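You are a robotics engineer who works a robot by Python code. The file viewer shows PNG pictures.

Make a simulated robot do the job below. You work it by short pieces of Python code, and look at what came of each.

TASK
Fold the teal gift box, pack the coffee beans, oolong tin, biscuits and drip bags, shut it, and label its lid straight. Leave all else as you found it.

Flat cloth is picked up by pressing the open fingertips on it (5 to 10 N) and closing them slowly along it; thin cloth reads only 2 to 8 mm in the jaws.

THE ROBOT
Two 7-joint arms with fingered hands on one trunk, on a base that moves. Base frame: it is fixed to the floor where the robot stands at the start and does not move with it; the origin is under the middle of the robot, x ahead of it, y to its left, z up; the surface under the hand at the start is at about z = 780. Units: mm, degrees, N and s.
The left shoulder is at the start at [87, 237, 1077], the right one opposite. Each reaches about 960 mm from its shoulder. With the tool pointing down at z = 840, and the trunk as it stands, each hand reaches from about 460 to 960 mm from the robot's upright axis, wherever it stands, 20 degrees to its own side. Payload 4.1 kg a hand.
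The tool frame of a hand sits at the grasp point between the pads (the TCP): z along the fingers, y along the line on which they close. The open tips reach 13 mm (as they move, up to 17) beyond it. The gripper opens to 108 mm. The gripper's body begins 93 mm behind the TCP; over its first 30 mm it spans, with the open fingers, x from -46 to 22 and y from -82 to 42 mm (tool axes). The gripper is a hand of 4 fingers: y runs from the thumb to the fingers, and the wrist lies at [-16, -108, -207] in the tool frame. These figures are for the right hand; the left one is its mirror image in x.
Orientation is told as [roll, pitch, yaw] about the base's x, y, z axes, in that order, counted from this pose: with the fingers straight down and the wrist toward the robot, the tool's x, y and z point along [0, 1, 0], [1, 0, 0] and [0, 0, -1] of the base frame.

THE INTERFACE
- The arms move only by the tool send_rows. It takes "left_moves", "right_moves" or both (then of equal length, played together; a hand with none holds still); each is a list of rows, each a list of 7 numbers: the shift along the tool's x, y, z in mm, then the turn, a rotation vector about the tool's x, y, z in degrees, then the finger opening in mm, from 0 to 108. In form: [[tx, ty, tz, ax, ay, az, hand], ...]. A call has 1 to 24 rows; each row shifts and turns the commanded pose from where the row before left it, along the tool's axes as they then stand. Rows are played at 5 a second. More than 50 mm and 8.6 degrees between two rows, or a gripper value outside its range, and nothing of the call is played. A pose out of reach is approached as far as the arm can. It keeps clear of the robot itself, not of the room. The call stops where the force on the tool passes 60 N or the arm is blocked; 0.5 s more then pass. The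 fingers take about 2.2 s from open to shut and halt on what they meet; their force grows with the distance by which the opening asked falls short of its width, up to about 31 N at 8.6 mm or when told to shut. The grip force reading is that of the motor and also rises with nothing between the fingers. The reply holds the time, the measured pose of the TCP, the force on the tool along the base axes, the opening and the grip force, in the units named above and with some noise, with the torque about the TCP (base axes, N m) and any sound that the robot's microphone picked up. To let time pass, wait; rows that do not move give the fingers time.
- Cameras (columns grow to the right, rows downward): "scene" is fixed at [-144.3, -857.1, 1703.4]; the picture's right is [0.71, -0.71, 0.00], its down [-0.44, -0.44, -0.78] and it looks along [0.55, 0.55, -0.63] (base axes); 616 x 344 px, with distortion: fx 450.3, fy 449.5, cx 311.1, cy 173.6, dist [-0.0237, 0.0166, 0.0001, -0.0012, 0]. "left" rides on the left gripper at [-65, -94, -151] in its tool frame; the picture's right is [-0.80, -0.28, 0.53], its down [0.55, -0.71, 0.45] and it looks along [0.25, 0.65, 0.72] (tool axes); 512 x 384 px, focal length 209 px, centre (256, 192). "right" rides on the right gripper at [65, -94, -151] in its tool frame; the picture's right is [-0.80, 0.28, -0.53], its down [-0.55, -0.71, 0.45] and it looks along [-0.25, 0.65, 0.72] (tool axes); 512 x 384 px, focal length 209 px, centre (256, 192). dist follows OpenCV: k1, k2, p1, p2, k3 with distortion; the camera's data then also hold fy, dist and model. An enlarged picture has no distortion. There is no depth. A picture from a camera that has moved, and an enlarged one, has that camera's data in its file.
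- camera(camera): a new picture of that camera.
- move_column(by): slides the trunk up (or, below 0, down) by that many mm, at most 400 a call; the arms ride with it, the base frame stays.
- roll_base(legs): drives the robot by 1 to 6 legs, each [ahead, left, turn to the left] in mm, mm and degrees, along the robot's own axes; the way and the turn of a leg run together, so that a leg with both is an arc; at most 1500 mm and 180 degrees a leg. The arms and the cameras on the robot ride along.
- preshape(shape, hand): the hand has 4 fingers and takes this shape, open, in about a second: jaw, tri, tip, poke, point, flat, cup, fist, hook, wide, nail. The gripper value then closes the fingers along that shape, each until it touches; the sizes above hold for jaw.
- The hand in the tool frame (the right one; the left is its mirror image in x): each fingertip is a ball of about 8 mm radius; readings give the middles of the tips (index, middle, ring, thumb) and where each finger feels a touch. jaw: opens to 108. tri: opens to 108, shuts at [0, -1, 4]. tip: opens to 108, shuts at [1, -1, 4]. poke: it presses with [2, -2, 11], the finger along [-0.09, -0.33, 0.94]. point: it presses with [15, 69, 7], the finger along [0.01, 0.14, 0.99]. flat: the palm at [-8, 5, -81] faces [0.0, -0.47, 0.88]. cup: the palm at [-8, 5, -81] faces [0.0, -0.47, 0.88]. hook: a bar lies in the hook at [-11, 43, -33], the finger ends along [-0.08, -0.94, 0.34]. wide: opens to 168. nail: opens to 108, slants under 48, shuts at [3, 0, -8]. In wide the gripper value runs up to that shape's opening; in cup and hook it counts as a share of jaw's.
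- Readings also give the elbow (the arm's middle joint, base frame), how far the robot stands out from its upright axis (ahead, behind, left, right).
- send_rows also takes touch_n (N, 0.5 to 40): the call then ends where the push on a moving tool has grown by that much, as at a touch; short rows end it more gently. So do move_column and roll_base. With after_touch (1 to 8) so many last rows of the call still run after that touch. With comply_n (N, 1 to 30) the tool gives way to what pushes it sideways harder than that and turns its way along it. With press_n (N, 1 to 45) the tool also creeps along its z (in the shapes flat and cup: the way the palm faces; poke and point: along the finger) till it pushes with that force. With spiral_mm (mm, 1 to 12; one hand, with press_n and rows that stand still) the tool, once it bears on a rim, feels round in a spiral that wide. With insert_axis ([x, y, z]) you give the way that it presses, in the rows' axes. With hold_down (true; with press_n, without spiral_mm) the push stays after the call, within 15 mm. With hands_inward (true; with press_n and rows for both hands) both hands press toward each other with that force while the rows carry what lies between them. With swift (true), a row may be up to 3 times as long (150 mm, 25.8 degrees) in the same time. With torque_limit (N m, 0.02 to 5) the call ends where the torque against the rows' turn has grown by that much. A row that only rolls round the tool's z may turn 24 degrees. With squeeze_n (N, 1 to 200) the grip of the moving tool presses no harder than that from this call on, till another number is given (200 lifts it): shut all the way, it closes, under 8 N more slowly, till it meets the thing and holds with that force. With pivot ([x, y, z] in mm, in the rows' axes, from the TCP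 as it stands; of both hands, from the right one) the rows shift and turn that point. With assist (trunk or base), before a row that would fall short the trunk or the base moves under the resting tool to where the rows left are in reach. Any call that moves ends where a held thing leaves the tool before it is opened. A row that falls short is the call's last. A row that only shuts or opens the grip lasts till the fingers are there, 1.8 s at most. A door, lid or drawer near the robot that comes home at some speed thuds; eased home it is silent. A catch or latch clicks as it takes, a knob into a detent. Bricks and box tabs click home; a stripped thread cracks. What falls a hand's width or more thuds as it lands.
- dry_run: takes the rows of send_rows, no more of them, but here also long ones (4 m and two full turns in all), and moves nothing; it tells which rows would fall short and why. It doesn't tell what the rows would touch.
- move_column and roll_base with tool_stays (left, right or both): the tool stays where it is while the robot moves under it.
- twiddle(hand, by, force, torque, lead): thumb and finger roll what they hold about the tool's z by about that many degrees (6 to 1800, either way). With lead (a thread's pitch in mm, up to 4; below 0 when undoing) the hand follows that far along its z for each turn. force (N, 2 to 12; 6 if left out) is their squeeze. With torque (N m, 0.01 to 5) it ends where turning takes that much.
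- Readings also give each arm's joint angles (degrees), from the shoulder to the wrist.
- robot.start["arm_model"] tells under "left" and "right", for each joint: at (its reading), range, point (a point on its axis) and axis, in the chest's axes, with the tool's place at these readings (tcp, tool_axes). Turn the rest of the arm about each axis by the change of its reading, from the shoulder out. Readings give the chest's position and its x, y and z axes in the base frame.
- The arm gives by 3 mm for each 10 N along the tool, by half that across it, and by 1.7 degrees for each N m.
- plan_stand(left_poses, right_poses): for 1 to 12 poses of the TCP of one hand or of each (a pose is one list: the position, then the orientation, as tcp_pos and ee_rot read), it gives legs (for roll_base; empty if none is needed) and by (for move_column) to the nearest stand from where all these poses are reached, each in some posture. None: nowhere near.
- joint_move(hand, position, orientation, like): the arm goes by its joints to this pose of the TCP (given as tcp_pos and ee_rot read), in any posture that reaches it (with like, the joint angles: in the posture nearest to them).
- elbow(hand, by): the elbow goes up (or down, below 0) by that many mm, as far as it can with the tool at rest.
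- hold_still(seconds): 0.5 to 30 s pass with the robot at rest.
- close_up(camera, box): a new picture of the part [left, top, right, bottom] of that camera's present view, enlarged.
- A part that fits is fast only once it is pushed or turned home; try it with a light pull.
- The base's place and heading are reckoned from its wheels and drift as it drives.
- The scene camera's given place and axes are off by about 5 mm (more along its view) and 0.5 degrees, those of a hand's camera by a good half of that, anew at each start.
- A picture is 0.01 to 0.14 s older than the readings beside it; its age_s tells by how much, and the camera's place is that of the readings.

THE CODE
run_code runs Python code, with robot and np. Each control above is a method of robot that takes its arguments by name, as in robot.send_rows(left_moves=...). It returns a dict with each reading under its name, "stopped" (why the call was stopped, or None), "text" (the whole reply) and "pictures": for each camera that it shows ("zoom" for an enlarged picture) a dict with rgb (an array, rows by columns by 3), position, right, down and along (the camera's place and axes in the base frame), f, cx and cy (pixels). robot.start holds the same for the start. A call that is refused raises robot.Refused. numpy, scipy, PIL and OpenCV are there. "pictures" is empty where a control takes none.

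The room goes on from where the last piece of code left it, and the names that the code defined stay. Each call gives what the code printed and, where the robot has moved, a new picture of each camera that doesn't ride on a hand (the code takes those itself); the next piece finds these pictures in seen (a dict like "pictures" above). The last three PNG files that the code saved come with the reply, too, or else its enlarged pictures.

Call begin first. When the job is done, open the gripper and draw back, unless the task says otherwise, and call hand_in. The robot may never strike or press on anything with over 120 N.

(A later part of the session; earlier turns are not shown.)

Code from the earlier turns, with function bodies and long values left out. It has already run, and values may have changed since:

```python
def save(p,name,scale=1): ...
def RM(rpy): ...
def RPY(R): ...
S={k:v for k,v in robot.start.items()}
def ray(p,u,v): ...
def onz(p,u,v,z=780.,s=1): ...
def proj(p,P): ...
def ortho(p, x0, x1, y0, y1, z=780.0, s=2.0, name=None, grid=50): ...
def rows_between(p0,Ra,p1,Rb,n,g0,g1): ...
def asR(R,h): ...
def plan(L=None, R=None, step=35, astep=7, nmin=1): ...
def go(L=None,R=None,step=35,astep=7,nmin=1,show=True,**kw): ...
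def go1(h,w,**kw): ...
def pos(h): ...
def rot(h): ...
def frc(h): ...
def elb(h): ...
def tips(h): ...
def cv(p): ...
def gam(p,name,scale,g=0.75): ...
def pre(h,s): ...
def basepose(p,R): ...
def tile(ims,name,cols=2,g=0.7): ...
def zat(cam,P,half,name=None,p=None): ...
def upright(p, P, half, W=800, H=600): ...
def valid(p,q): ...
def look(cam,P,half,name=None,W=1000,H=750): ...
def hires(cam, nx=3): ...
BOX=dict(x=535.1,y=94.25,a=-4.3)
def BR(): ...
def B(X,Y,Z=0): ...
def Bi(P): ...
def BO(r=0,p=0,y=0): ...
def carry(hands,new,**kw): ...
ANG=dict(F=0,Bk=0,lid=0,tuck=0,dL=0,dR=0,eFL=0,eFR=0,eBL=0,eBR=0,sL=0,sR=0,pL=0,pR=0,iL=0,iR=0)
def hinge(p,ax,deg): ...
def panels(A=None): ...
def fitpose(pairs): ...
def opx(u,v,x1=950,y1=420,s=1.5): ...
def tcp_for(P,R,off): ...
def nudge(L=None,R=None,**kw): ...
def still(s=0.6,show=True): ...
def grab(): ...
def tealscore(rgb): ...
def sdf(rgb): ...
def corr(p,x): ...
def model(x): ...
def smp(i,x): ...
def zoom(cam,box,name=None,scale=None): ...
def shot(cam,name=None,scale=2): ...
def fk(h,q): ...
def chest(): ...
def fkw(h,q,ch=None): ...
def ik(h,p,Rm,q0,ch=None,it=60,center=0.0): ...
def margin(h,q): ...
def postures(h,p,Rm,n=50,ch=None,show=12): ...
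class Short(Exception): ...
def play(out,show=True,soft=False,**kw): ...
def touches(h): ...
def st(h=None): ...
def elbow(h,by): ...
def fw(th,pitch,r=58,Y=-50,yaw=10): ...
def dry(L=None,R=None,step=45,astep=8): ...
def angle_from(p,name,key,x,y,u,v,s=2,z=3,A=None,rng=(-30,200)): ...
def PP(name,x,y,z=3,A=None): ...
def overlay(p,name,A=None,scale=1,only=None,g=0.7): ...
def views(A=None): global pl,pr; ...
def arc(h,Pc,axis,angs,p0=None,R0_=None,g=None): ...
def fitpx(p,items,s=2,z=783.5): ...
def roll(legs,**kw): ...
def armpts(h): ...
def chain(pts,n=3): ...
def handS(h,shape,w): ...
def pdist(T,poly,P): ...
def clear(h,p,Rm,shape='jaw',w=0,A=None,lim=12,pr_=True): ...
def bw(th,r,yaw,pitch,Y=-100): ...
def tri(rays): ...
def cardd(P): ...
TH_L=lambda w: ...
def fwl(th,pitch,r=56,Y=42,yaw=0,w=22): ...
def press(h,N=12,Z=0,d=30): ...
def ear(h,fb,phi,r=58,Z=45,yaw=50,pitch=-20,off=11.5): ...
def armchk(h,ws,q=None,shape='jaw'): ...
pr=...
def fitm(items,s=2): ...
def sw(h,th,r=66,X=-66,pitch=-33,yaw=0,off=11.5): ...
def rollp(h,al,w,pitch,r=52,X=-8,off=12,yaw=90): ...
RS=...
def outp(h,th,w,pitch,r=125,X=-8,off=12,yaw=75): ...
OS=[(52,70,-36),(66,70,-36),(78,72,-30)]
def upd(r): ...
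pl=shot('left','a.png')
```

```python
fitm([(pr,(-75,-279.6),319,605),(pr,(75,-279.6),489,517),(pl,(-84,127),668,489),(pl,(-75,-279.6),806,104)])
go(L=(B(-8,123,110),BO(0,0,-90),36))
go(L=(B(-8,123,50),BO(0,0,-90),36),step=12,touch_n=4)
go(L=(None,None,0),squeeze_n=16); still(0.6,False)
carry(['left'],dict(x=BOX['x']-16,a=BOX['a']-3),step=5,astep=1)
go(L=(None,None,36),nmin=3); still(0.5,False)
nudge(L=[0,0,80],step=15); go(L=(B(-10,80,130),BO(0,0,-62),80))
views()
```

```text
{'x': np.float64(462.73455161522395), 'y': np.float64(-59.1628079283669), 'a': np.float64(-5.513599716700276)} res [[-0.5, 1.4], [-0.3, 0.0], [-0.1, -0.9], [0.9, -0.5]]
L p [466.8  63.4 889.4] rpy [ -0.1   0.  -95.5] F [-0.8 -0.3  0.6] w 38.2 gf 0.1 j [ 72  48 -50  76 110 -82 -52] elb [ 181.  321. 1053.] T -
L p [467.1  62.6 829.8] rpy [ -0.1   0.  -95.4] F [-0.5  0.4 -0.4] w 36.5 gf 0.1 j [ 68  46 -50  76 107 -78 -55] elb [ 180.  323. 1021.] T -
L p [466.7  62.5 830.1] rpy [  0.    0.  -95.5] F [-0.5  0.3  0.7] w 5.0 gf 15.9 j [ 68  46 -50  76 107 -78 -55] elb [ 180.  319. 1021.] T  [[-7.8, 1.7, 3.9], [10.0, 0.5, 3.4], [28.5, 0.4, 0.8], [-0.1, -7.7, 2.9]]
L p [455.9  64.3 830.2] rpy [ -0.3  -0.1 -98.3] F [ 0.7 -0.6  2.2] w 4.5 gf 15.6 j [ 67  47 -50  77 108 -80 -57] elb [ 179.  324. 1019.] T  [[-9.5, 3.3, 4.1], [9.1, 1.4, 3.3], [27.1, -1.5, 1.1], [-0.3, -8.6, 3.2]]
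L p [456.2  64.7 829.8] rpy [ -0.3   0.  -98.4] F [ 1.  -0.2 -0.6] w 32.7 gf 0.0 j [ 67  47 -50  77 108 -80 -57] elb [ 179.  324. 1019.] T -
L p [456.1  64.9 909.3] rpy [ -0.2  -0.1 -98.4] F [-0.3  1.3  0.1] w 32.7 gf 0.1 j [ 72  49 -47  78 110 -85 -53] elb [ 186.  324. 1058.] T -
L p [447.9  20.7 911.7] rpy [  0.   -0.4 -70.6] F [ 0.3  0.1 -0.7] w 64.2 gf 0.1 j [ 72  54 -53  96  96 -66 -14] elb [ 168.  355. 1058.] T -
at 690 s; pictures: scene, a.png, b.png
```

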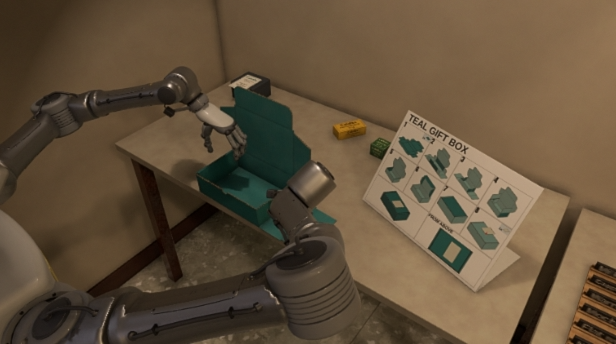

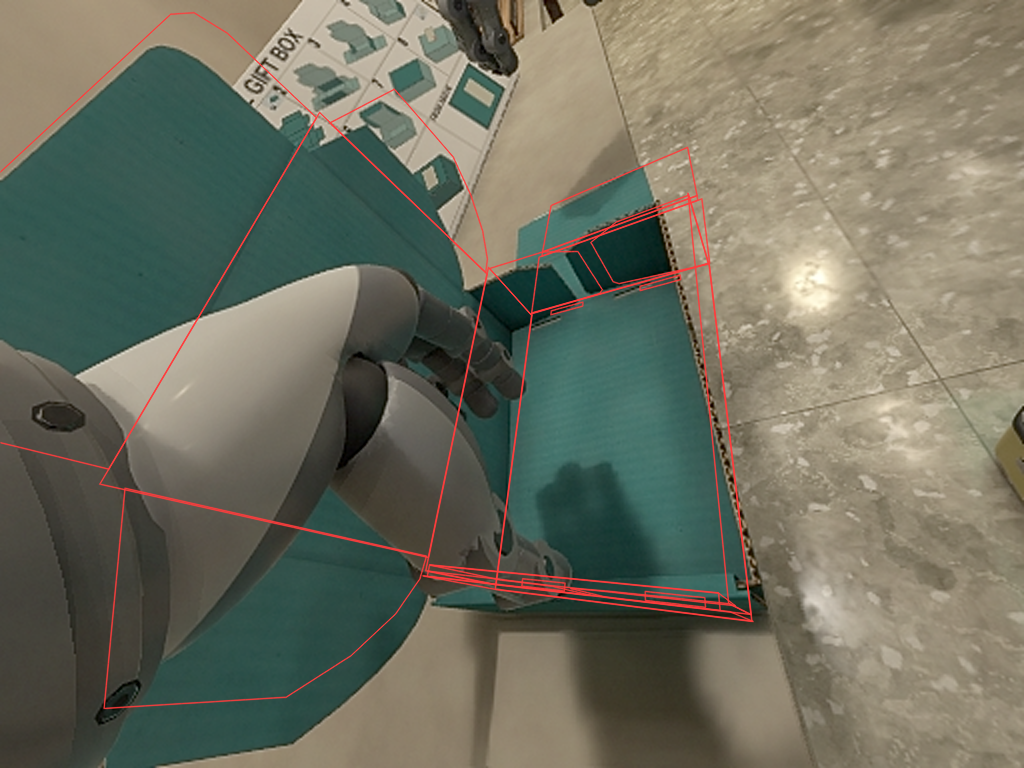

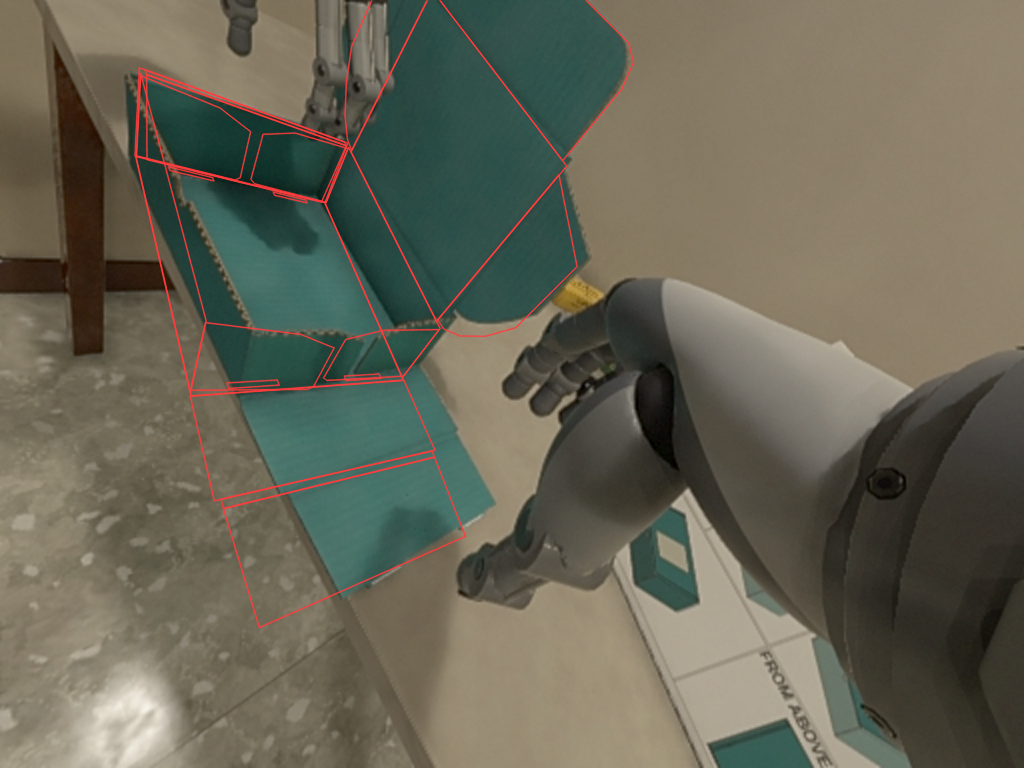

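```python
fitm([(pr,(-75,-279.6),338,593),(pr,(75,-279.6),495,503),(pl,(-84,127),766,614),(pl,(-75,-279.6),643,168)])
elbow('right',-200)
Rg=BO(0,-8,0)
ws=[(B(-84,-68,120),Rg,36),(B(-84,-68,55),Rg,36)]
for w in ws: clear('right',w[0],w[1],'jaw',36,lim=10)
if dry(R=ws):
    go(R=ws[0]); go(R=ws[1],step=12,touch_n=4)
    go(R=(None,None,0),squeeze_n=8); still(0.6,False)
    nudge(R=[-32,0,0],step=5)
    go(R=(None,None,36),nmin=3); still(0.5,False); nudge(R=[0,0,65],step=15)
views()
```

```text
{'x': np.float64(458.0376251454596), 'y': np.float64(-53.88561111803628), 'a': np.float64(-1.7407547889337454)} res [[-0.4, 0.6], [-0.8, 2.2], [0.8, 1.8], [0.3, -4.6]]
R p [ 401.2 -329.9  940.7] rpy [ -0.1 -10.1  34.7] F [ 0.1 -0.2  0.9] w 80.0 gf 0.0 j [ 57  68 -44 119  70 -58  27] elb [  39. -642. 1037.] T -
  clr r 
  clr r 
DRY: every row is in reach
R p [ 370.4 -119.6  899.8] rpy [-0.  -8.  -1.7] F [ 0.5  0.  -0.5] w 34.7 gf 0.1 j [  68   32  -62  120   33 -103   85] elb [ 177. -450.  983.] T -
R p [ 372.4 -118.4  834.3] rpy [ 0.  -8.  -1.8] F [ 0.2  0.3 -0.1] w 34.7 gf 0.0 j [ 63  32 -67 118  25 -98  86] elb [ 161. -455.  946.] T -
R p [ 372.3 -118.3  834.4] rpy [-0.1 -8.  -1.6] F [-0.2  0.4  0.3] w 1.4 gf 8.1 j [ 63  32 -67 118  25 -98  86] elb [ 161. -455.  946.] T  [[8.6, -0.4, 2.9], [-10.4, -1.1, 4.1], [-27.9, 0.0, -0.1], [1.0, -3.8, 2.8]]
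R p [ 340.  -117.5  833.8] rpy [-0.  -8.  -1.6] F [-0.5 -0.1  0. ] w 0.9 gf 8.1 j [  61   32  -67  123   24 -102   88] elb [ 154. -455.  938.] T  [[9.8, 0.8, 3.3], [-9.2, -0.4, 3.7], [-25.3, -2.6, -0.1], [0.7, -3.2, 3.0]]
R p [ 340.1 -117.6  834. ] rpy [-0.  -8.  -1.6] F [ 0.4  0.7 -0.9] w 34.5 gf 0.0 j [  61   32  -67  123   24 -102   88] elb [ 154. -455.  938.] T -
R p [ 339.8 -118.3  899.2] rpy [-0.1 -8.  -1.6] F [-0.2  0.3 -0.4] w 34.6 gf 0.0 j [  68   33  -62  126   33 -106   89] elb [ 173. -455.  980.] T -
at 706 s; pictures: scene, a.png, b.png
```

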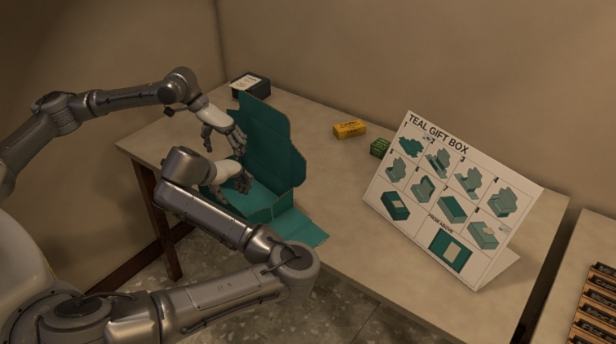

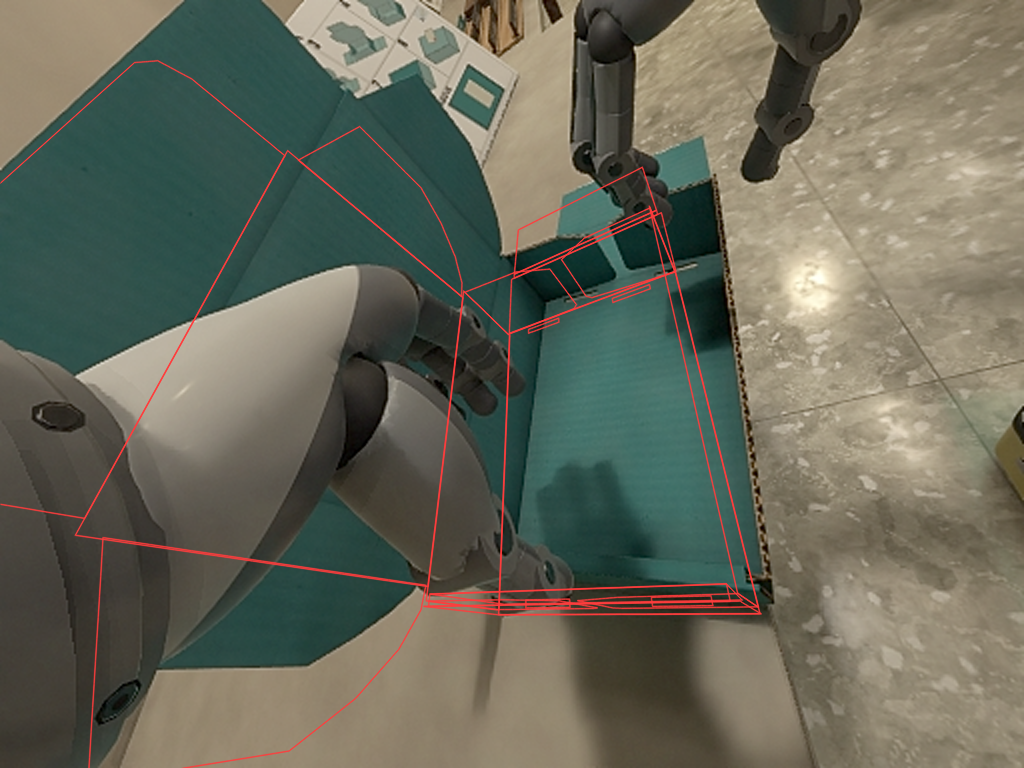

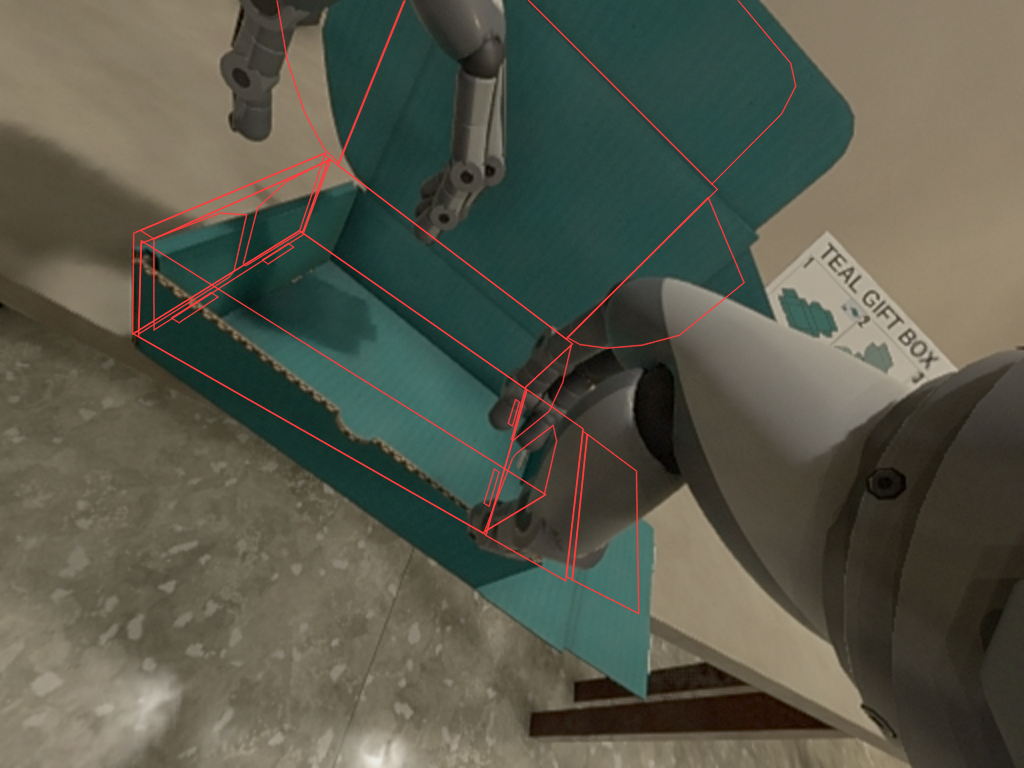

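```python
fitm([(pr,(-75,-279.6),647,696),(pr,(-82,-201),565,652),(pl,(75,-279.6),563,196),(pl,(-75,-279.6),703,137),(pl,(-84,127),775,604)])
ANG['F']=87
print('edge X at Y=-200:',[round(Bi([378,y,780])[0]) for y in (-250,)])
go(R=([300,-330,880],[0,-20,15],80)); elbow('right',-60)
pre('right','flat')
Rh=BO(0,0.8,-64)
hp=[(B(0,30,120),Rh,80),(B(0,30,28),Rh,80)]
for w in hp: clear('left',w[0],w[1],'jaw',80,lim=15)
cs=[(-14,64,-125),(-14,64,-73),(8,64,-73),(20,66,-66),(35,66,-62),(50,66,-60),(65,66,-60),(80,66,-60),(90,66,-60)]
ws=[sw('right',*c,yaw=16) for c in cs]
for c,w in zip(cs[:4],ws): clear('right',w[0],w[1],'flat',A=dict(sR=max(0,c[0])),lim=8)
armchk('right',ws[::2],shape='flat'); dry(R=ws)
if dry(L=hp):
    go(L=hp); press('left',16)
views()
```

```text
{'x': np.float64(434.0842953870803), 'y': np.float64(-67.87219127991278), 'a': np.float64(-8.936825062461942)} res [[-1.9, 4.2], [-0.2, 3.7], [1.8, -3.7], [1.2, -5.3], [-1.0, 1.2]]
edge X at Y=-200: [-27]
R p [ 299.1 -328.8  879.2] rpy [  0.2 -19.9  14.9] F [ 0.   0.2 -0.1] w 78.7 gf 0.1 j [ 39  75 -52 143  20 -61  72] elb [ -39. -683. 1007.] T -
R p [ 299.2 -329.   879.3] rpy [  0.2 -19.9  14.9] F [-0.9  0.1 -0.6] w 78.9 gf 0.1 j [ 31  68 -40 143  24 -67  63] elb [ -43. -665.  954.] T -
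right flat w 103.9 [[12.0, 99.4, -21.3], [-11.1, 108.2, -15.1], [-34.0, 98.2, -20.2], [12.7, 49.6, -25.7]]
  clr l 
  clr l idx/base:12 mid/base:12 thb/base:15
  clr r 
  clr r 
  clr r idx/sR:-1 idx/pR:4 mid/sR:4 mid/pR:2 mid/iR:0 ring/iR:4
  clr r idx/sR:0 idx/pR:2 idx/iR:7 mid/pR:6 mid/iR:5
   q [ -1  40 -55 126 -44 -55  74] e0.000 mg 18 card 362 tbl - lwall 829 bwall 734 elb [-189. -558.  758.]
   q [  6  42 -52 125 -34 -56  72] e0.000 mg 19 card 309 tbl - lwall 843 bwall 683 elb [-143. -568.  770.]
   q [ 10  42 -52 128 -29 -61  69] e0.000 mg 16 card 300 tbl - lwall 840 bwall 672 elb [-118. -570.  776.]
   q [ 14  40 -53 131 -27 -67  66] e0.000 mg 13 card 306 tbl - lwall 818 bwall 666 elb [ -90. -555.  772.]
   q [ 17  36 -55 131 -26 -72  65] e0.000 mg 13 card 313 tbl - lwall 792 bwall 662 elb [ -67. -531.  764.]
DRY: every row is in reach
DRY: every row is in reach
L p [437.9 -38.9 806.8] rpy [ -0.1   1.1 -72.8] F [ 0.   0.3 -0.3] w 80.7 gf 0.1 j [ 67  45 -60  95  86 -59 -12] elb [ 183.  315. 1007.] T -
L p [438.8 -39.5 795.9] rpy [  0.6  -0.3 -72.7] F [-2.   2.7 14.8] w 80.7 gf 0.1 j [ 65  45 -60  95  85 -57 -13] elb [178. 318. 998.] T  [-, [9.8, 47.6, 12.8], -, -]
at 718 s; pictures: scene, a.png, b.png
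```

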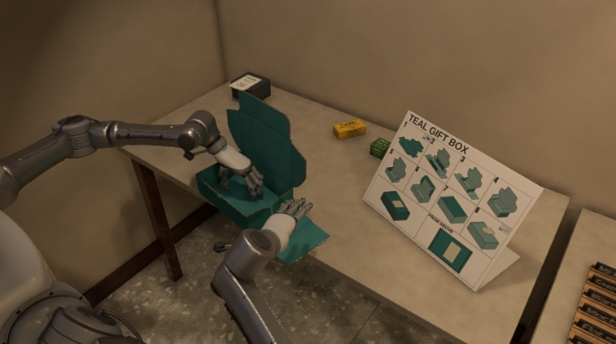

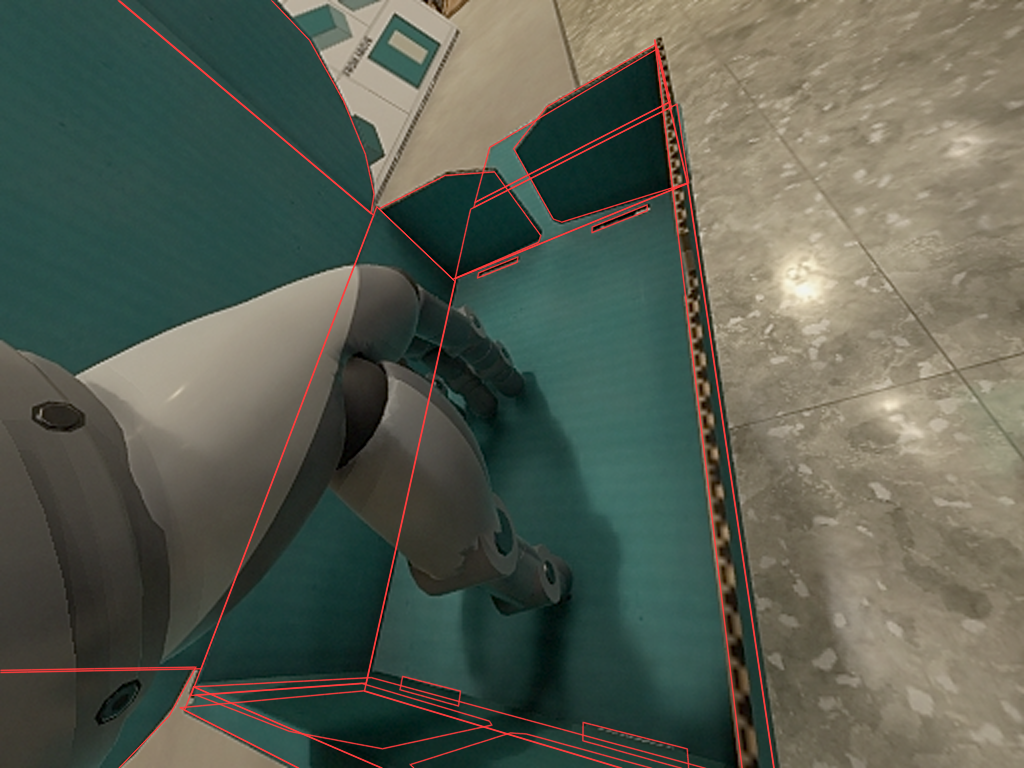

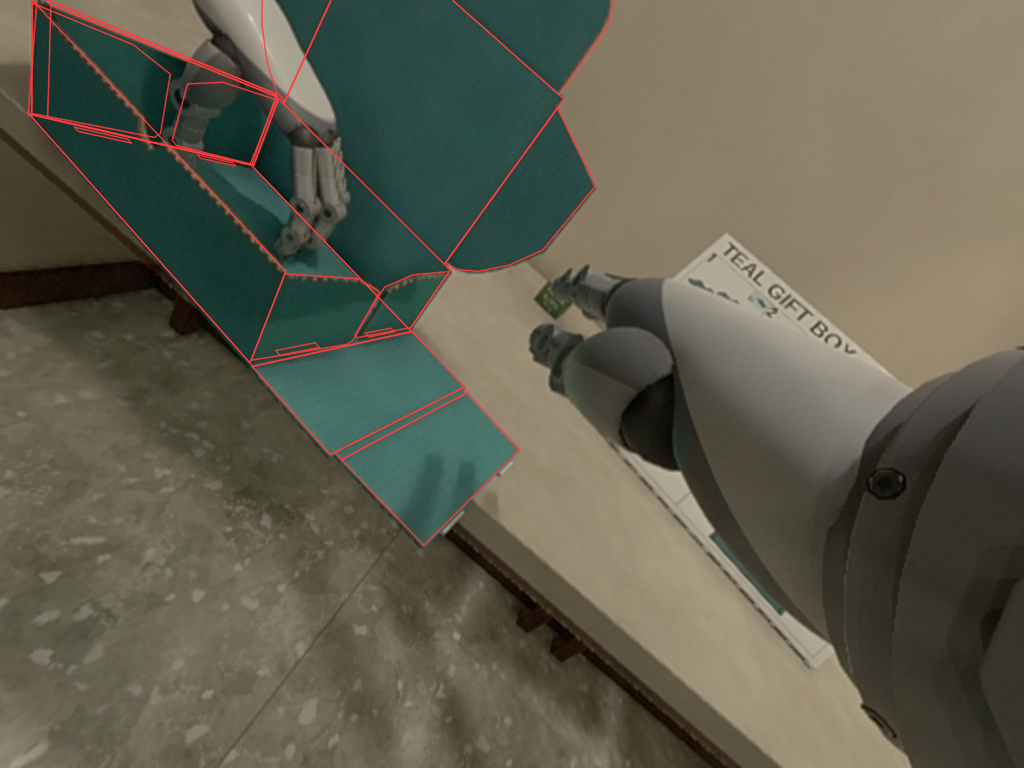

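```python
go(R=[(ws[0][0]+[-10,0,70],ws[0][1],108),ws[0]],step=20)
go(R=ws[1],step=7,touch_n=4)
for w in ws[2:6]+[sw('right',th,66,-58,yaw=16) for th in (60,70,80,88,93)]:
    go(R=w,step=6,show=False); print(frc('right').round(1),touches('right'),frc('left').round(1))
    if np.linalg.norm(frc('right'))>8: break
still(12)
views(dict(sR=90))
```

```text
R p [ 213.1 -252.9  677.8] rpy [  0.1 -32.9   7.1] F [ 0.2  1.2 -0.4] w 0.1 gf 0.1 j [  40   55 -102  127  -43  -81  112] elb [   8. -613.  892.] T -
R p [ 262.  -261.3  676.7] rpy [  0.1 -32.9   7.1] F [-0.   0.6  0.5] w 0.1 gf 0.1 j [  44   56 -100  122  -38  -75  114] elb [  26. -611.  909.] T -
[ 0.3  0.9 -1.5]  [-, [-10.0, 99.7, -47.5], -, -] [-2.7  5.  17.1]
[-0.9 -0.2 -2.2]  [[14.8, 97.3, -44.3], -, -, -] [ 1.   1.7 15.3]
[-0.6 -0.8 -2.6]  [[17.6, 108.4, -34.7], -, -, -] [ 2.8 -1.8 14.9]
[-0.8 -1.7 -1.6]  [[17.5, 112.5, -26.1], -, -, -] [ 3.4 -2.2 14.4]
[-0.9 -0.6 -1.6]  [[18.0, 107.8, -34.2], -, -, -] [ 2.  -2.8 15.5]
[-0.7 -1.6 -0.4]  [[17.1, 114.2, -28.0], -, -, -] [ 2.8 -2.7 13.4]
[-0.2 -2.2 -0.2]  [[17.5, 107.7, -21.4], -, -, -] [ 3.  -2.3 14.6]
[-0.2 -1.  -1.1]  [[17.8, 111.2, -27.9], -, -, -] [ 2.4 -1.3 14.3]
[-0.8 -0.6  1.2]  [[17.3, 110.3, -27.7], -, -, -] [ 1.5 -2.  13.9]
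L p [439.9 -40.4 795.4] rpy [  0.6  -0.5 -72.7] F [ 1.4 -1.3 14.3] w 80.1 gf 0.1 j [ 66  45 -60  95  85 -57 -13] elb [179. 316. 994.] T  [-, [9.0, 47.8, 13.0], -, -]
R p [ 286.6 -212.5  773.9] rpy [  0.1 -33.8   7.1] F [ 0.8 -1.7  4.7] w 0.0 gf 0.1 j [ 53  52 -95 132 -25 -84 105] elb [  75. -585.  937.] T  [[17.8, 111.0, -24.9], -, -, -]
at 746 s; pictures: scene, a.png, b.png
```

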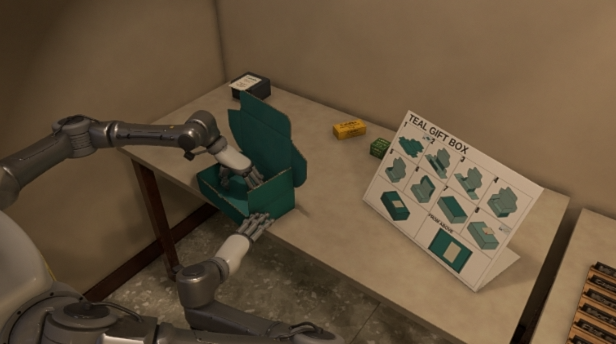

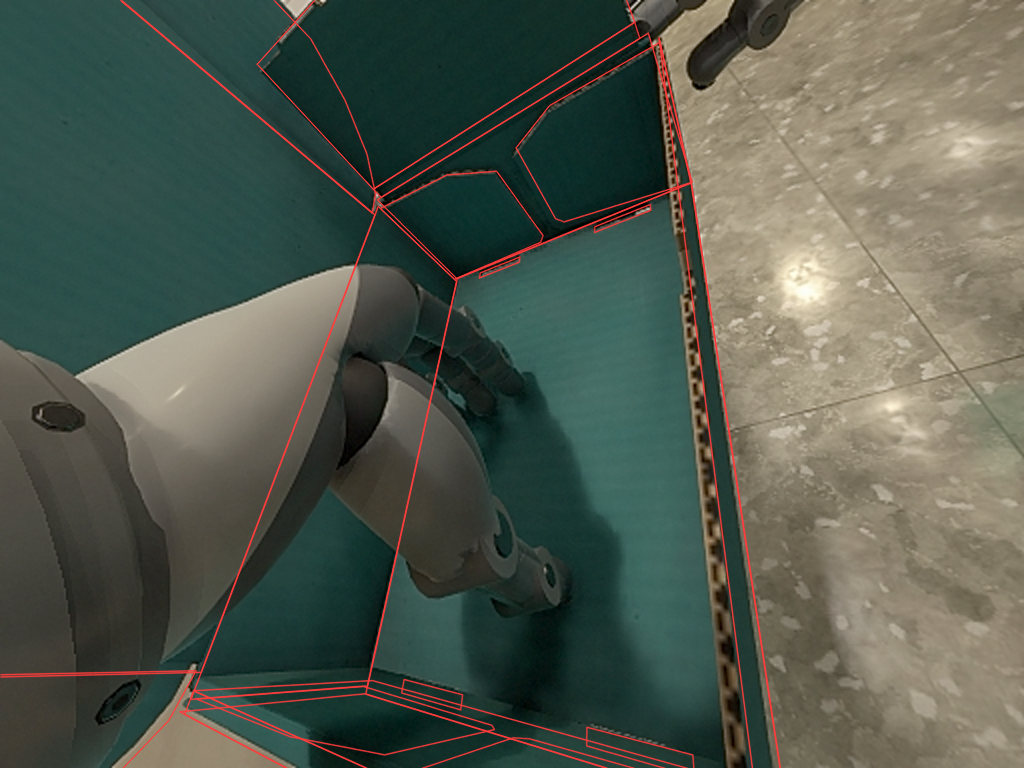

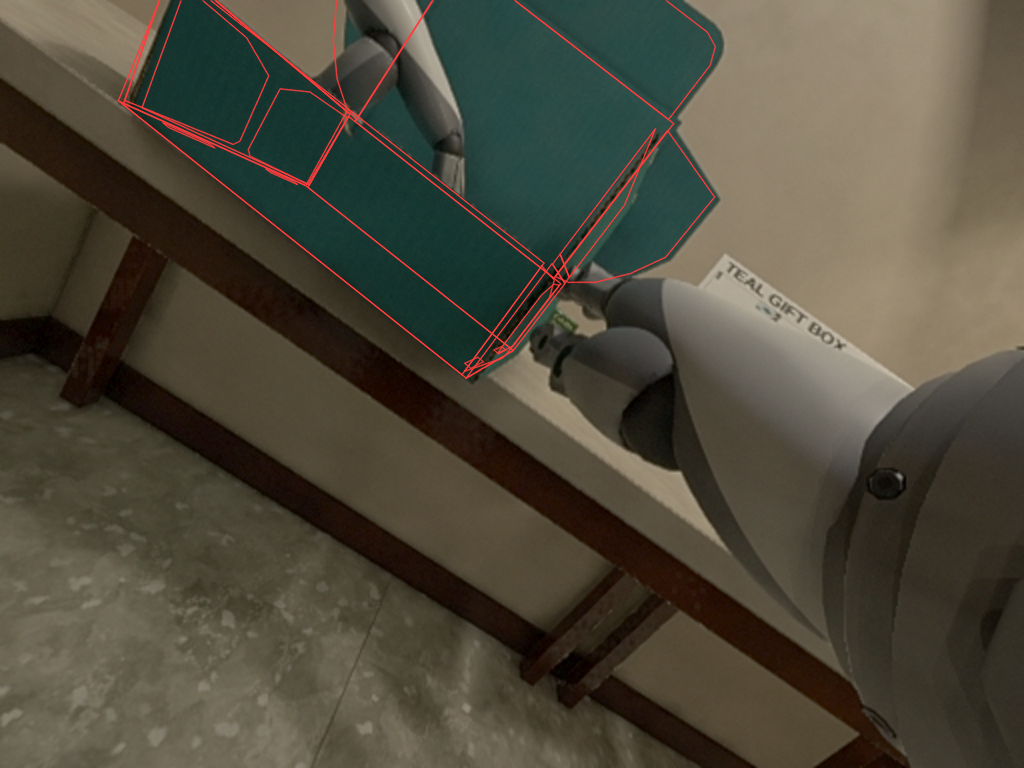

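```python
go(R=[sw('right',80,66,-58,yaw=16),sw('right',55,70,-62,yaw=16)],step=8)
go(R=(pos('right')+BR()@[-15,-40,70],None,None),step=20)
ANG['sR']=66
go(R=([300,-360,890],[0,-15,30],108))
pre('right','jaw')
ws0=[outp('right',*c) for c in OS]
ws=[rollp('right',*c,X=0,yaw=min(90,78+c[0]/5)) for c in RS]
armchk('right',ws0+ws[::3])
elbow('right',-60)
armchk('right',ws0+ws[::3]); dry(R=ws0+ws)
```

```text
R p [ 274.8 -253.9  752.9] rpy [ -0.2 -32.1   7.2] F [-0.3  1.3 -0.2] w 0.0 gf 0.0 j [ 50  59 -97 132 -28 -78 107] elb [  45. -617.  946.] T -
R p [ 252.3 -289.8  822.2] rpy [ -0.2 -32.1   7.2] F [0.4 0.4 0. ] w 0.0 gf 0.0 j [ 53  70 -95 144 -24 -78 105] elb [  10. -655. 1010.] T -
R p [ 301.7 -360.5  891.5] rpy [ -0.1 -14.8  29.9] F [ 0.5 -0.2  0.2] w 0.0 gf 0.0 j [  84   92 -104  135   24  -25   74] elb [ -56. -683. 1172.] T -
right jaw w 107.7 [[9.3, 62.0, 3.6], [-10.0, 64.2, 3.5], [-28.3, 68.8, -0.5], [-6.7, -53.9, 3.9]]
   q [ 60  73 -84  97   9  30  64] e0.000 mg 47 card 254 tbl - lwall 916 bwall 619 elb [  20. -658. 1055.]
   q [ 62  72 -84  99   8  27  67] e0.000 mg 45 card 264 tbl 133 lwall 892 bwall 615 elb [  31. -652. 1062.]
   q [ 73  71 -93 100   4  23  75] e0.000 mg 44 card 273 tbl 163 lwall 869 bwall 612 elb [  52. -638. 1100.]
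   q [  90   67 -109   95   -2   27   88] e0.000 mg 38 card 278 tbl 204 lwall 845 bwall 598 elb [  88. -598. 1163.]
   q [  84   56 -102   83    2   39   78] e0.000 mg 45 card 265 tbl 172 lwall 794 bwall 582 elb [ 131. -560. 1114.]
   q [  82   53 -102   81    2   36   77] e0.000 mg 45 card 254 tbl 139 lwall 774 bwall 579 elb [ 143. -544. 1094.]
   q [  93   48 -117   79   -5   35   88] e0.000 mg 30 card 262 tbl 147 lwall 770 bwall 576 elb [ 163. -503. 1146.]
R p [ 301.5 -360.7  891.4] rpy [ -0.1 -14.9  29.9] F [-0.5  0.5  0.1] w 104.5 gf 0.3 j [ 58  90 -71 137  38 -34  59] elb [ -64. -694. 1119.] T -
   q [  87   73 -120  104   48   34   33] e0.000 mg 27 card 254 tbl - lwall 916 bwall 619 elb [  52. -630. 1149.]
   q [  89   72 -118  106   50   30   33] e0.000 mg 29 card 264 tbl 133 lwall 892 bwall 615 elb [  58. -624. 1156.]
   q [  96   70 -122  108   48   24   39] e0.000 mg 25 card 273 tbl 163 lwall 869 bwall 612 elb [  68. -608. 1183.]
   q [ 109   61 -135  103   41   27   53] e0.000 mg 12 card 278 tbl 204 lwall 845 bwall 598 elb [  97. -552. 1241.]
   q [ 103   52 -132   90   40   41   50] e0.000 mg 15 card 265 tbl 172 lwall 794 bwall 582 elb [ 142. -511. 1202.]
   q [ 100   48 -130   89   41   38   48] e0.000 mg 17 card 254 tbl 139 lwall 774 bwall 579 elb [ 157. -497. 1179.]
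   q [ 108   41 -142   87   37   34   58] e0.000 mg 5 card 262 tbl 147 lwall 770 bwall 576 elb [ 169. -442. 1217.]
DRY: every row is in reach
at 754 s; pictures: scene
```

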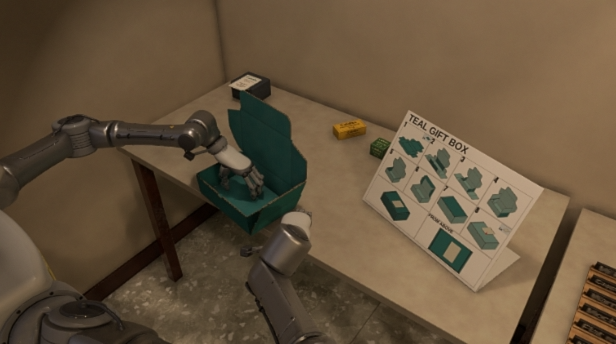

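```python
go(R=ws0[0],step=20)
if S['right_joint angles'][2]<-105: elbow('right',-80)
if dry(R=ws0[1:]+ws):
  for c,w in list(zip(OS,ws0))[1:]+list(zip(RS,ws))[:5]:
    go(R=w,step=6,show=False); print(c,frc('right').round(1),touches('right'),frc('left').round(1))
    if np.linalg.norm(frc('right'))>9: break
st()
views(dict(sR=90,pR=37,iR=38))
```

```text
R p [ 378.  -310.2  851.3] rpy [ -0.2 -35.9  66.5] F [ 1.2 -0.2  0.1] w 69.7 gf 0.0 j [  86   74 -118  105   46   33   34] elb [  51. -634. 1146.] T -
R p [ 378.7 -310.   851.9] rpy [ -0.  -35.9  66.2] F [-0.   0.5  0.3] w 68.8 gf 0.0 j [ 63  74 -88 100  14  29  60] elb [  20. -660. 1068.] T -
DRY: every row is in reach
(66, 70, -36) [-0.2 -0.5  0. ] - [ 0.7  0.2 14.9]
(78, 72, -30) [ 0.4 -0.9  0.1] - [-0.4  0.6 15.1]
(0, 80, -20) [ 0.1 -0.5  0.1]  [-, [-6.9, 68.4, -6.3], -, -] [ 0.4 -0.8 14.8]
(20, 80, -22) [-0.1 -1.5  0.2]  [[12.7, 48.4, 12.7], -, -, -] [ 1.1 -0.4 15. ]
(40, 75, -24) [-0.1 -2.7  0.8]  [[12.4, 45.9, 12.1], -, -, -] [ 0.3 -0.  14.9]
(60, 70, -26) [-0.4 -2.7  1.5]  [[12.6, 45.0, 13.5], [-14.3, 42.2, 12.6], -, -] [ 0.3 -0.3 15.3]
(75, 64, -30) [ 0.6 -2.   2.8]  [-, [-13.0, 37.9, 11.9], -, -] [ 1.9 -0.1 14.2]
L p [439.8 -40.3 795.3] rpy [  0.6  -0.5 -72.7] F [ 1.9 -0.1 14.2] w 79.7 gf 0.1 j [ 65  45 -60  95  85 -57 -13] elb [177. 318. 998.] T  [-, [8.8, 48.1, 12.9], -, -]
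R p [ 416.1 -179.2  871. ] rpy [  0.1 -29.9  80.8] F [ 0.6 -2.   2.8] w 63.3 gf 0.1 j [  82   56 -102   85    9   37   71] elb [ 130. -558. 1100.] T  [-, [-13.0, 37.9, 11.9], -, -]
at 766 s; pictures: scene, a.png, b.png
```

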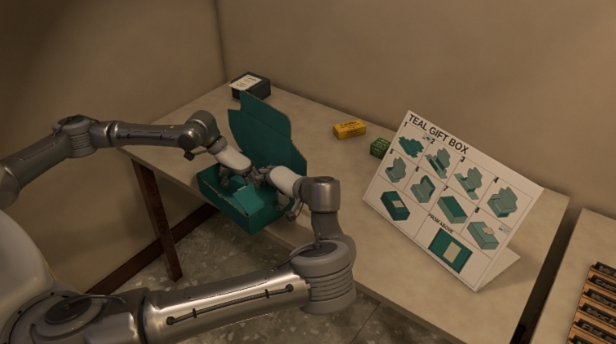

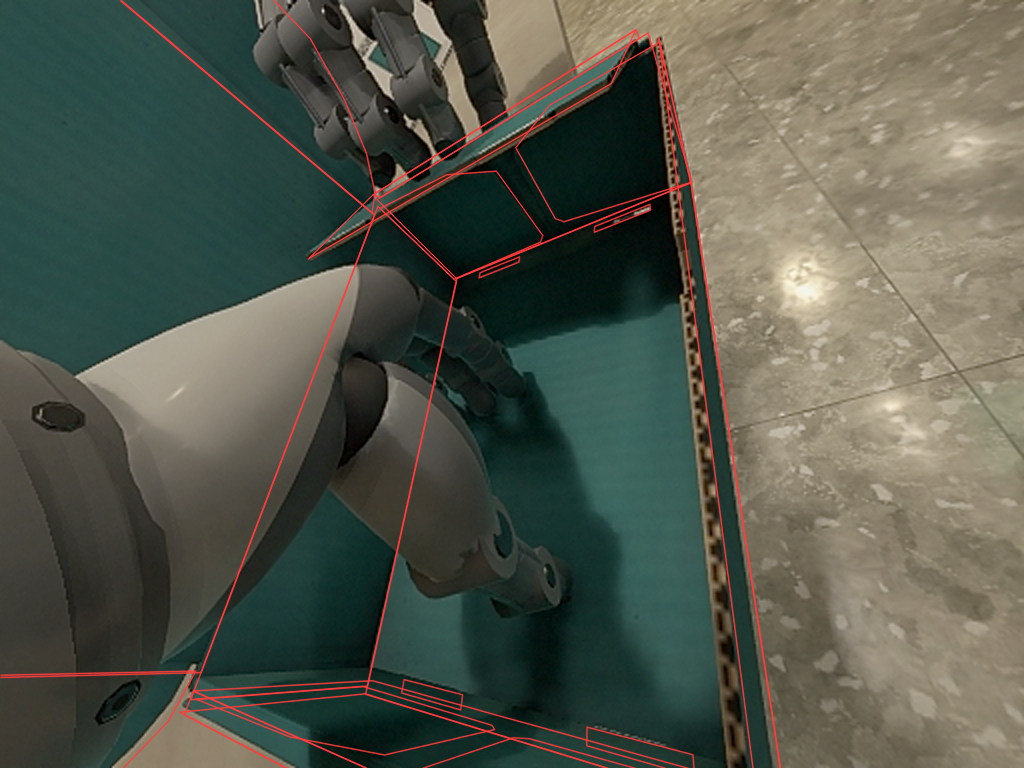

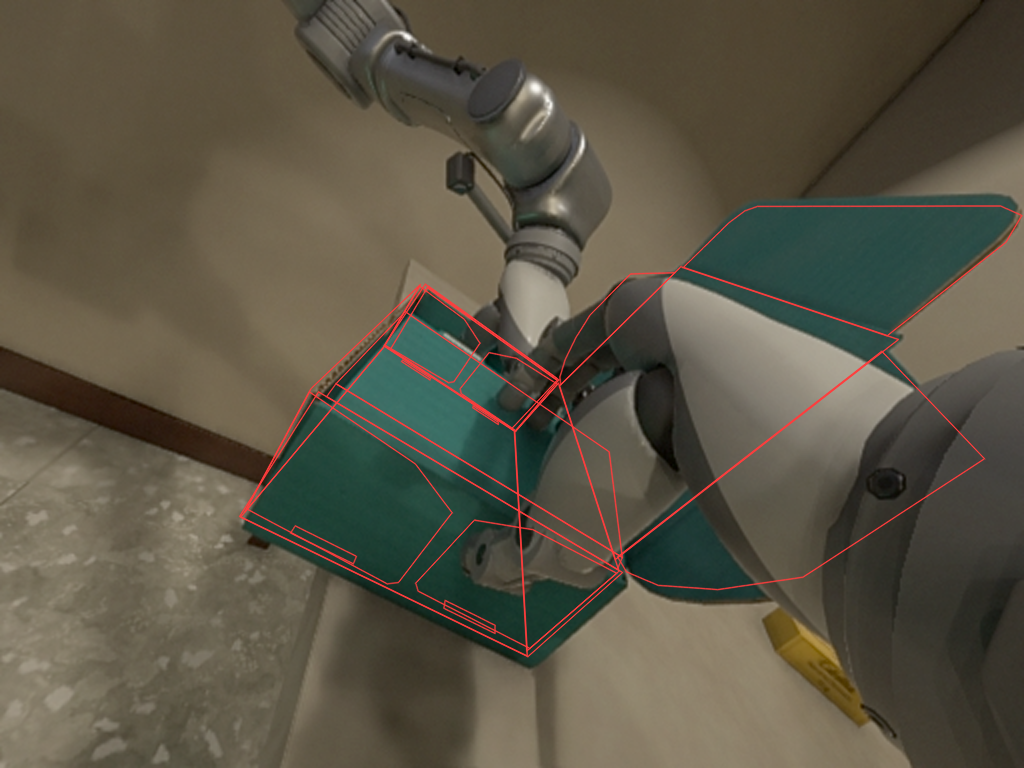

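```python
for c in RS[5:10]+[(158,28,-6)]:
    go(R=rollp('right',*c,X=0),step=5,show=False); still(0.5,False); print(c,frc('right').round(1),S['right_gripper_width'],S['right_grip_force'],touches('right'),frc('left').round(1))
    if np.linalg.norm(frc('right'))>9: break
st()
look('left',B(0,-110,20),100,'a.png'); pr=shot('right','b.png')
```

```text
(90, 61, -30) [ 0.3 -0.7  1.9] 61.6 0.2  [-, [-10.4, 36.8, 13.4], -, -] [ 0.5 -1.5 15.2]
(105, 58, -25) [-0.5  0.2  2.8] 58.6 0.0  [-, [-8.1, 35.9, 13.3], -, -] [ 0.7 -0.6 15. ]
(120, 52, -18) [ 0.6 -2.3  2.9] 46.4 0.9  [[9.0, 26.5, 10.2], -, -, [-3.1, -24.8, 5.4]] [-0.  -0.2 15.3]
(135, 44, -13) [ 0.5 -0.6  3. ] 43.8 0.7  [[9.0, 23.4, 8.4], [-10.6, 24.2, 8.1], [-26.7, 21.6, 3.3], [-1.7, -22.6, 3.3]] [ 0.2 -0.9 14.7]
(150, 34, -9) [-1.9 -0.9  2.7] 31.3 1.5  [[8.5, 19.5, 7.5], [-9.2, 17.8, 6.8], -, [-1.2, -17.2, 3.9]] [ 0.5 -0.7 14.7]
(158, 28, -6) [ 2.5 -1.4  2.3] 27.3 2.4  [[9.3, 15.2, 5.9], [-9.5, 13.9, 6.8], -, [-0.8, -12.9, 2.5]] [ 0.9 -1.7 14.5]
L p [439.9 -40.3 795.6] rpy [  0.7  -0.4 -72.7] F [ 0.9 -1.7 14.5] w 79.7 gf 0.0 j [ 65  45 -60  95  85 -57 -13] elb [177. 318. 998.] T  [-, [8.8, 48.0, 12.2], -, -]
R p [ 415.6 -181.9  819. ] rpy [-0.2 -5.6 81. ] F [ 2.5 -1.4  2.3] w 27.3 gf 2.4 j [  98   47 -123   81   -2   33   87] elb [ 166. -490. 1171.] T  [[9.3, 15.2, 5.9], [-9.5, 13.9, 6.8], -, [-0.8, -12.9, 2.5]]
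at 776 s; pictures: scene, a.png, b.png
```

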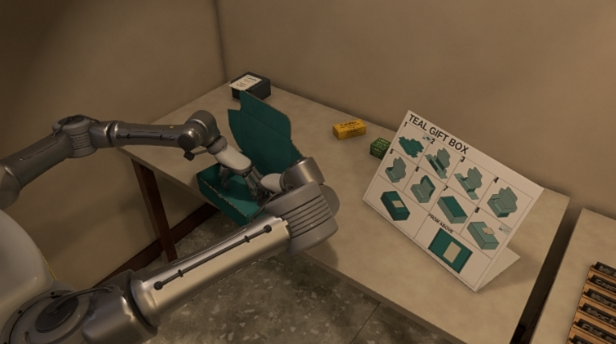

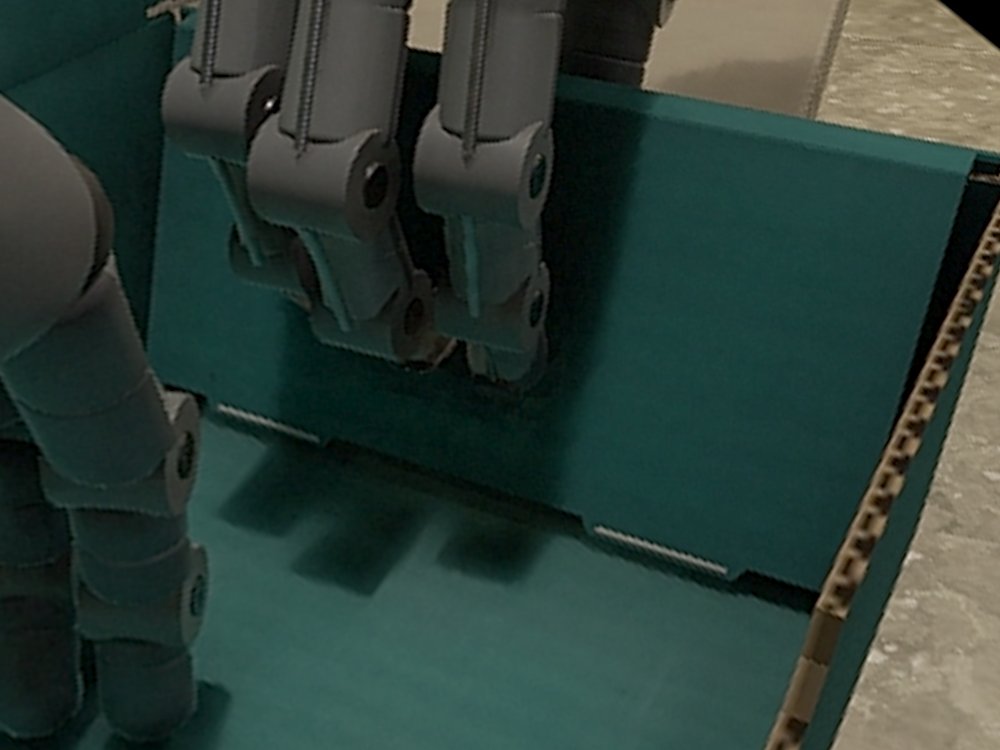

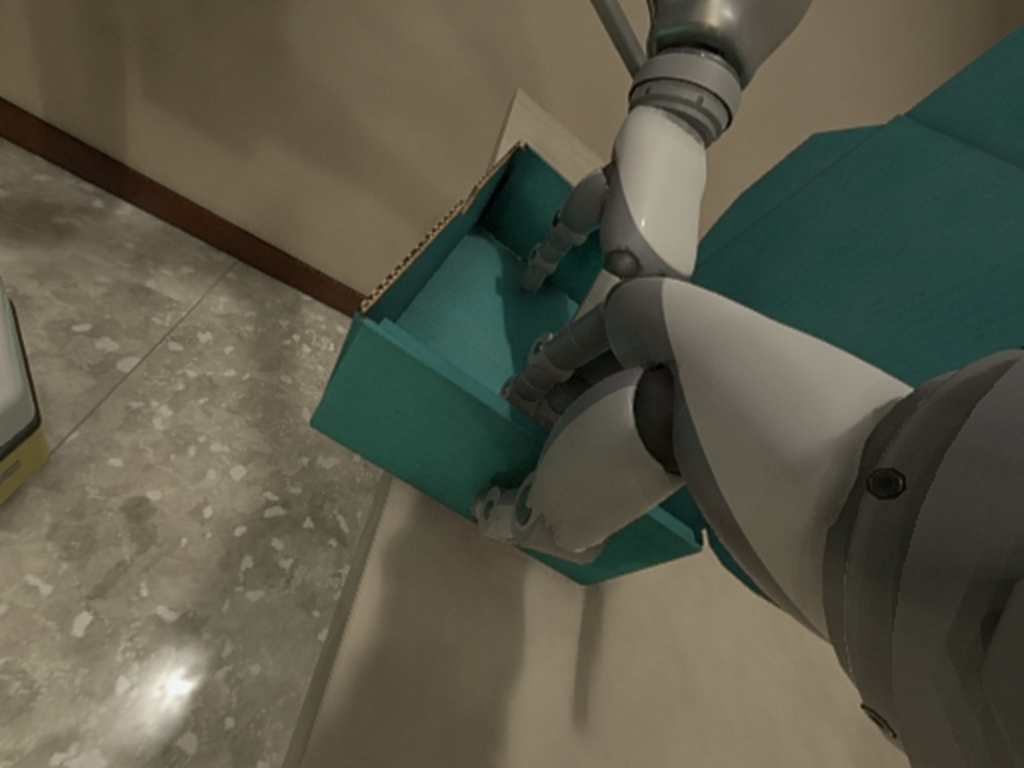

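```python
R90=BO(0,0,90)
go(R=(B(-2,-115,36),R90,30),step=3)
nudge(L=[0,0,14])
go(R=(B(-2,-114,24),R90,32),step=4)
go(R=(None,None,22),squeeze_n=12)
go(R=(B(-2,-120,26),R90,4),squeeze_n=26,nmin=5); still(2)
look('left',B(0,-118,20),100,'a.png')
still(4,False)
go(R=(None,None,40),nmin=3); still(1.5,False)
nudge(R=[0,0,80],step=15)
look('left',B(0,-118,20),100,'b.png'); pr=shot('right','c.png')
```

```text
R p [ 413.  -179.8  816.5] rpy [ 0.1 -0.3 81.2] F [1.1 1.2 0.7] w 30.0 gf 0.0 j [ 102   44 -128   80   -3   34   91] elb [ 171. -468. 1187.] T  [[9.5, 16.6, 8.1], [-9.5, 15.9, 5.8], -, [-0.9, -14.8, 3.4]]
L p [438.4 -38.5 800.4] rpy [  0.    1.  -72.7] F [-0.2 -0.8  0.5] w 78.3 gf 0.0 j [ 66  45 -60  95  86 -58 -12] elb [ 180.  314. 1003.] T -
R p [ 414.7 -179.3  805. ] rpy [-0.2  0.  80.4] F [-0.4 -0.7  2.6] w 33.2 gf 7.3 j [ 101   44 -128   81   -3   32   91] elb [ 170. -465. 1180.] T  [[9.7, 16.5, 8.0], [-9.9, 15.7, 6.1], -, [-0.8, -14.8, 2.0]]
R p [ 414.9 -179.1  804. ] rpy [-0.3  0.1 80.5] F [ 1.5 -1.6  2.1] w 28.6 gf 12.6 j [ 101   44 -128   81   -3   32   91] elb [ 175. -466. 1181.] T  [[8.0, 15.1, 6.2], [-10.4, 14.8, 5.2], [-27.2, 13.6, 2.2], [-1.5, -13.8, 2.0]]
R p [ 413.4 -188.2  804.3] rpy [ 0.3  0.2 81.1] F [-0.3  0.1 -0.2] w 12.7 gf 26.1 j [ 101   44 -128   81   -4   34   91] elb [ 172. -469. 1186.] T  [[9.6, 7.9, 2.6], [-9.4, 6.2, 3.1], [-26.5, 4.5, -0.5], [0.4, -1.8, 0.5]]
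L p [438.5 -38.6 800.1] rpy [  0.    1.1 -72.6] F [ 0.1 -0.6 -0.3] w 78.8 gf 0.0 j [ 66  45 -60  95  86 -59 -12] elb [ 180.  314. 1003.] T -
R p [ 413.3 -188.2  804.1] rpy [ 0.3  0.3 81.2] F [-0.2 -1.1 -0.9] w 9.8 gf 19.6 j [ 101   44 -128   81   -4   34   91] elb [ 172. -469. 1186.] T  [[8.8, 6.7, 3.8], [-9.7, 6.2, 3.1], [-27.2, 4.5, -0.9], [0.9, -4.2, 1.1]]
  ♪ heard: click, click
  >> heard: click, click
R p [ 413.3 -188.2  804.3] rpy [ 0.3  0.3 81.1] F [ 0.3  0.2 -0.4] w 40.0 gf 0.0 j [ 101   44 -128   81   -4   34   91] elb [ 172. -469. 1186.] T -
R p [ 411.7 -187.4  885.7] rpy [ 0.4  0.3 81.1] F [ 0.5  0.2 -0.5] w 40.0 gf 0.0 j [ 110   47 -130   82   -3   39   95] elb [ 154. -468. 1236.] T -
at 793 s; pictures: scene, a.png, b.png, c.png
```

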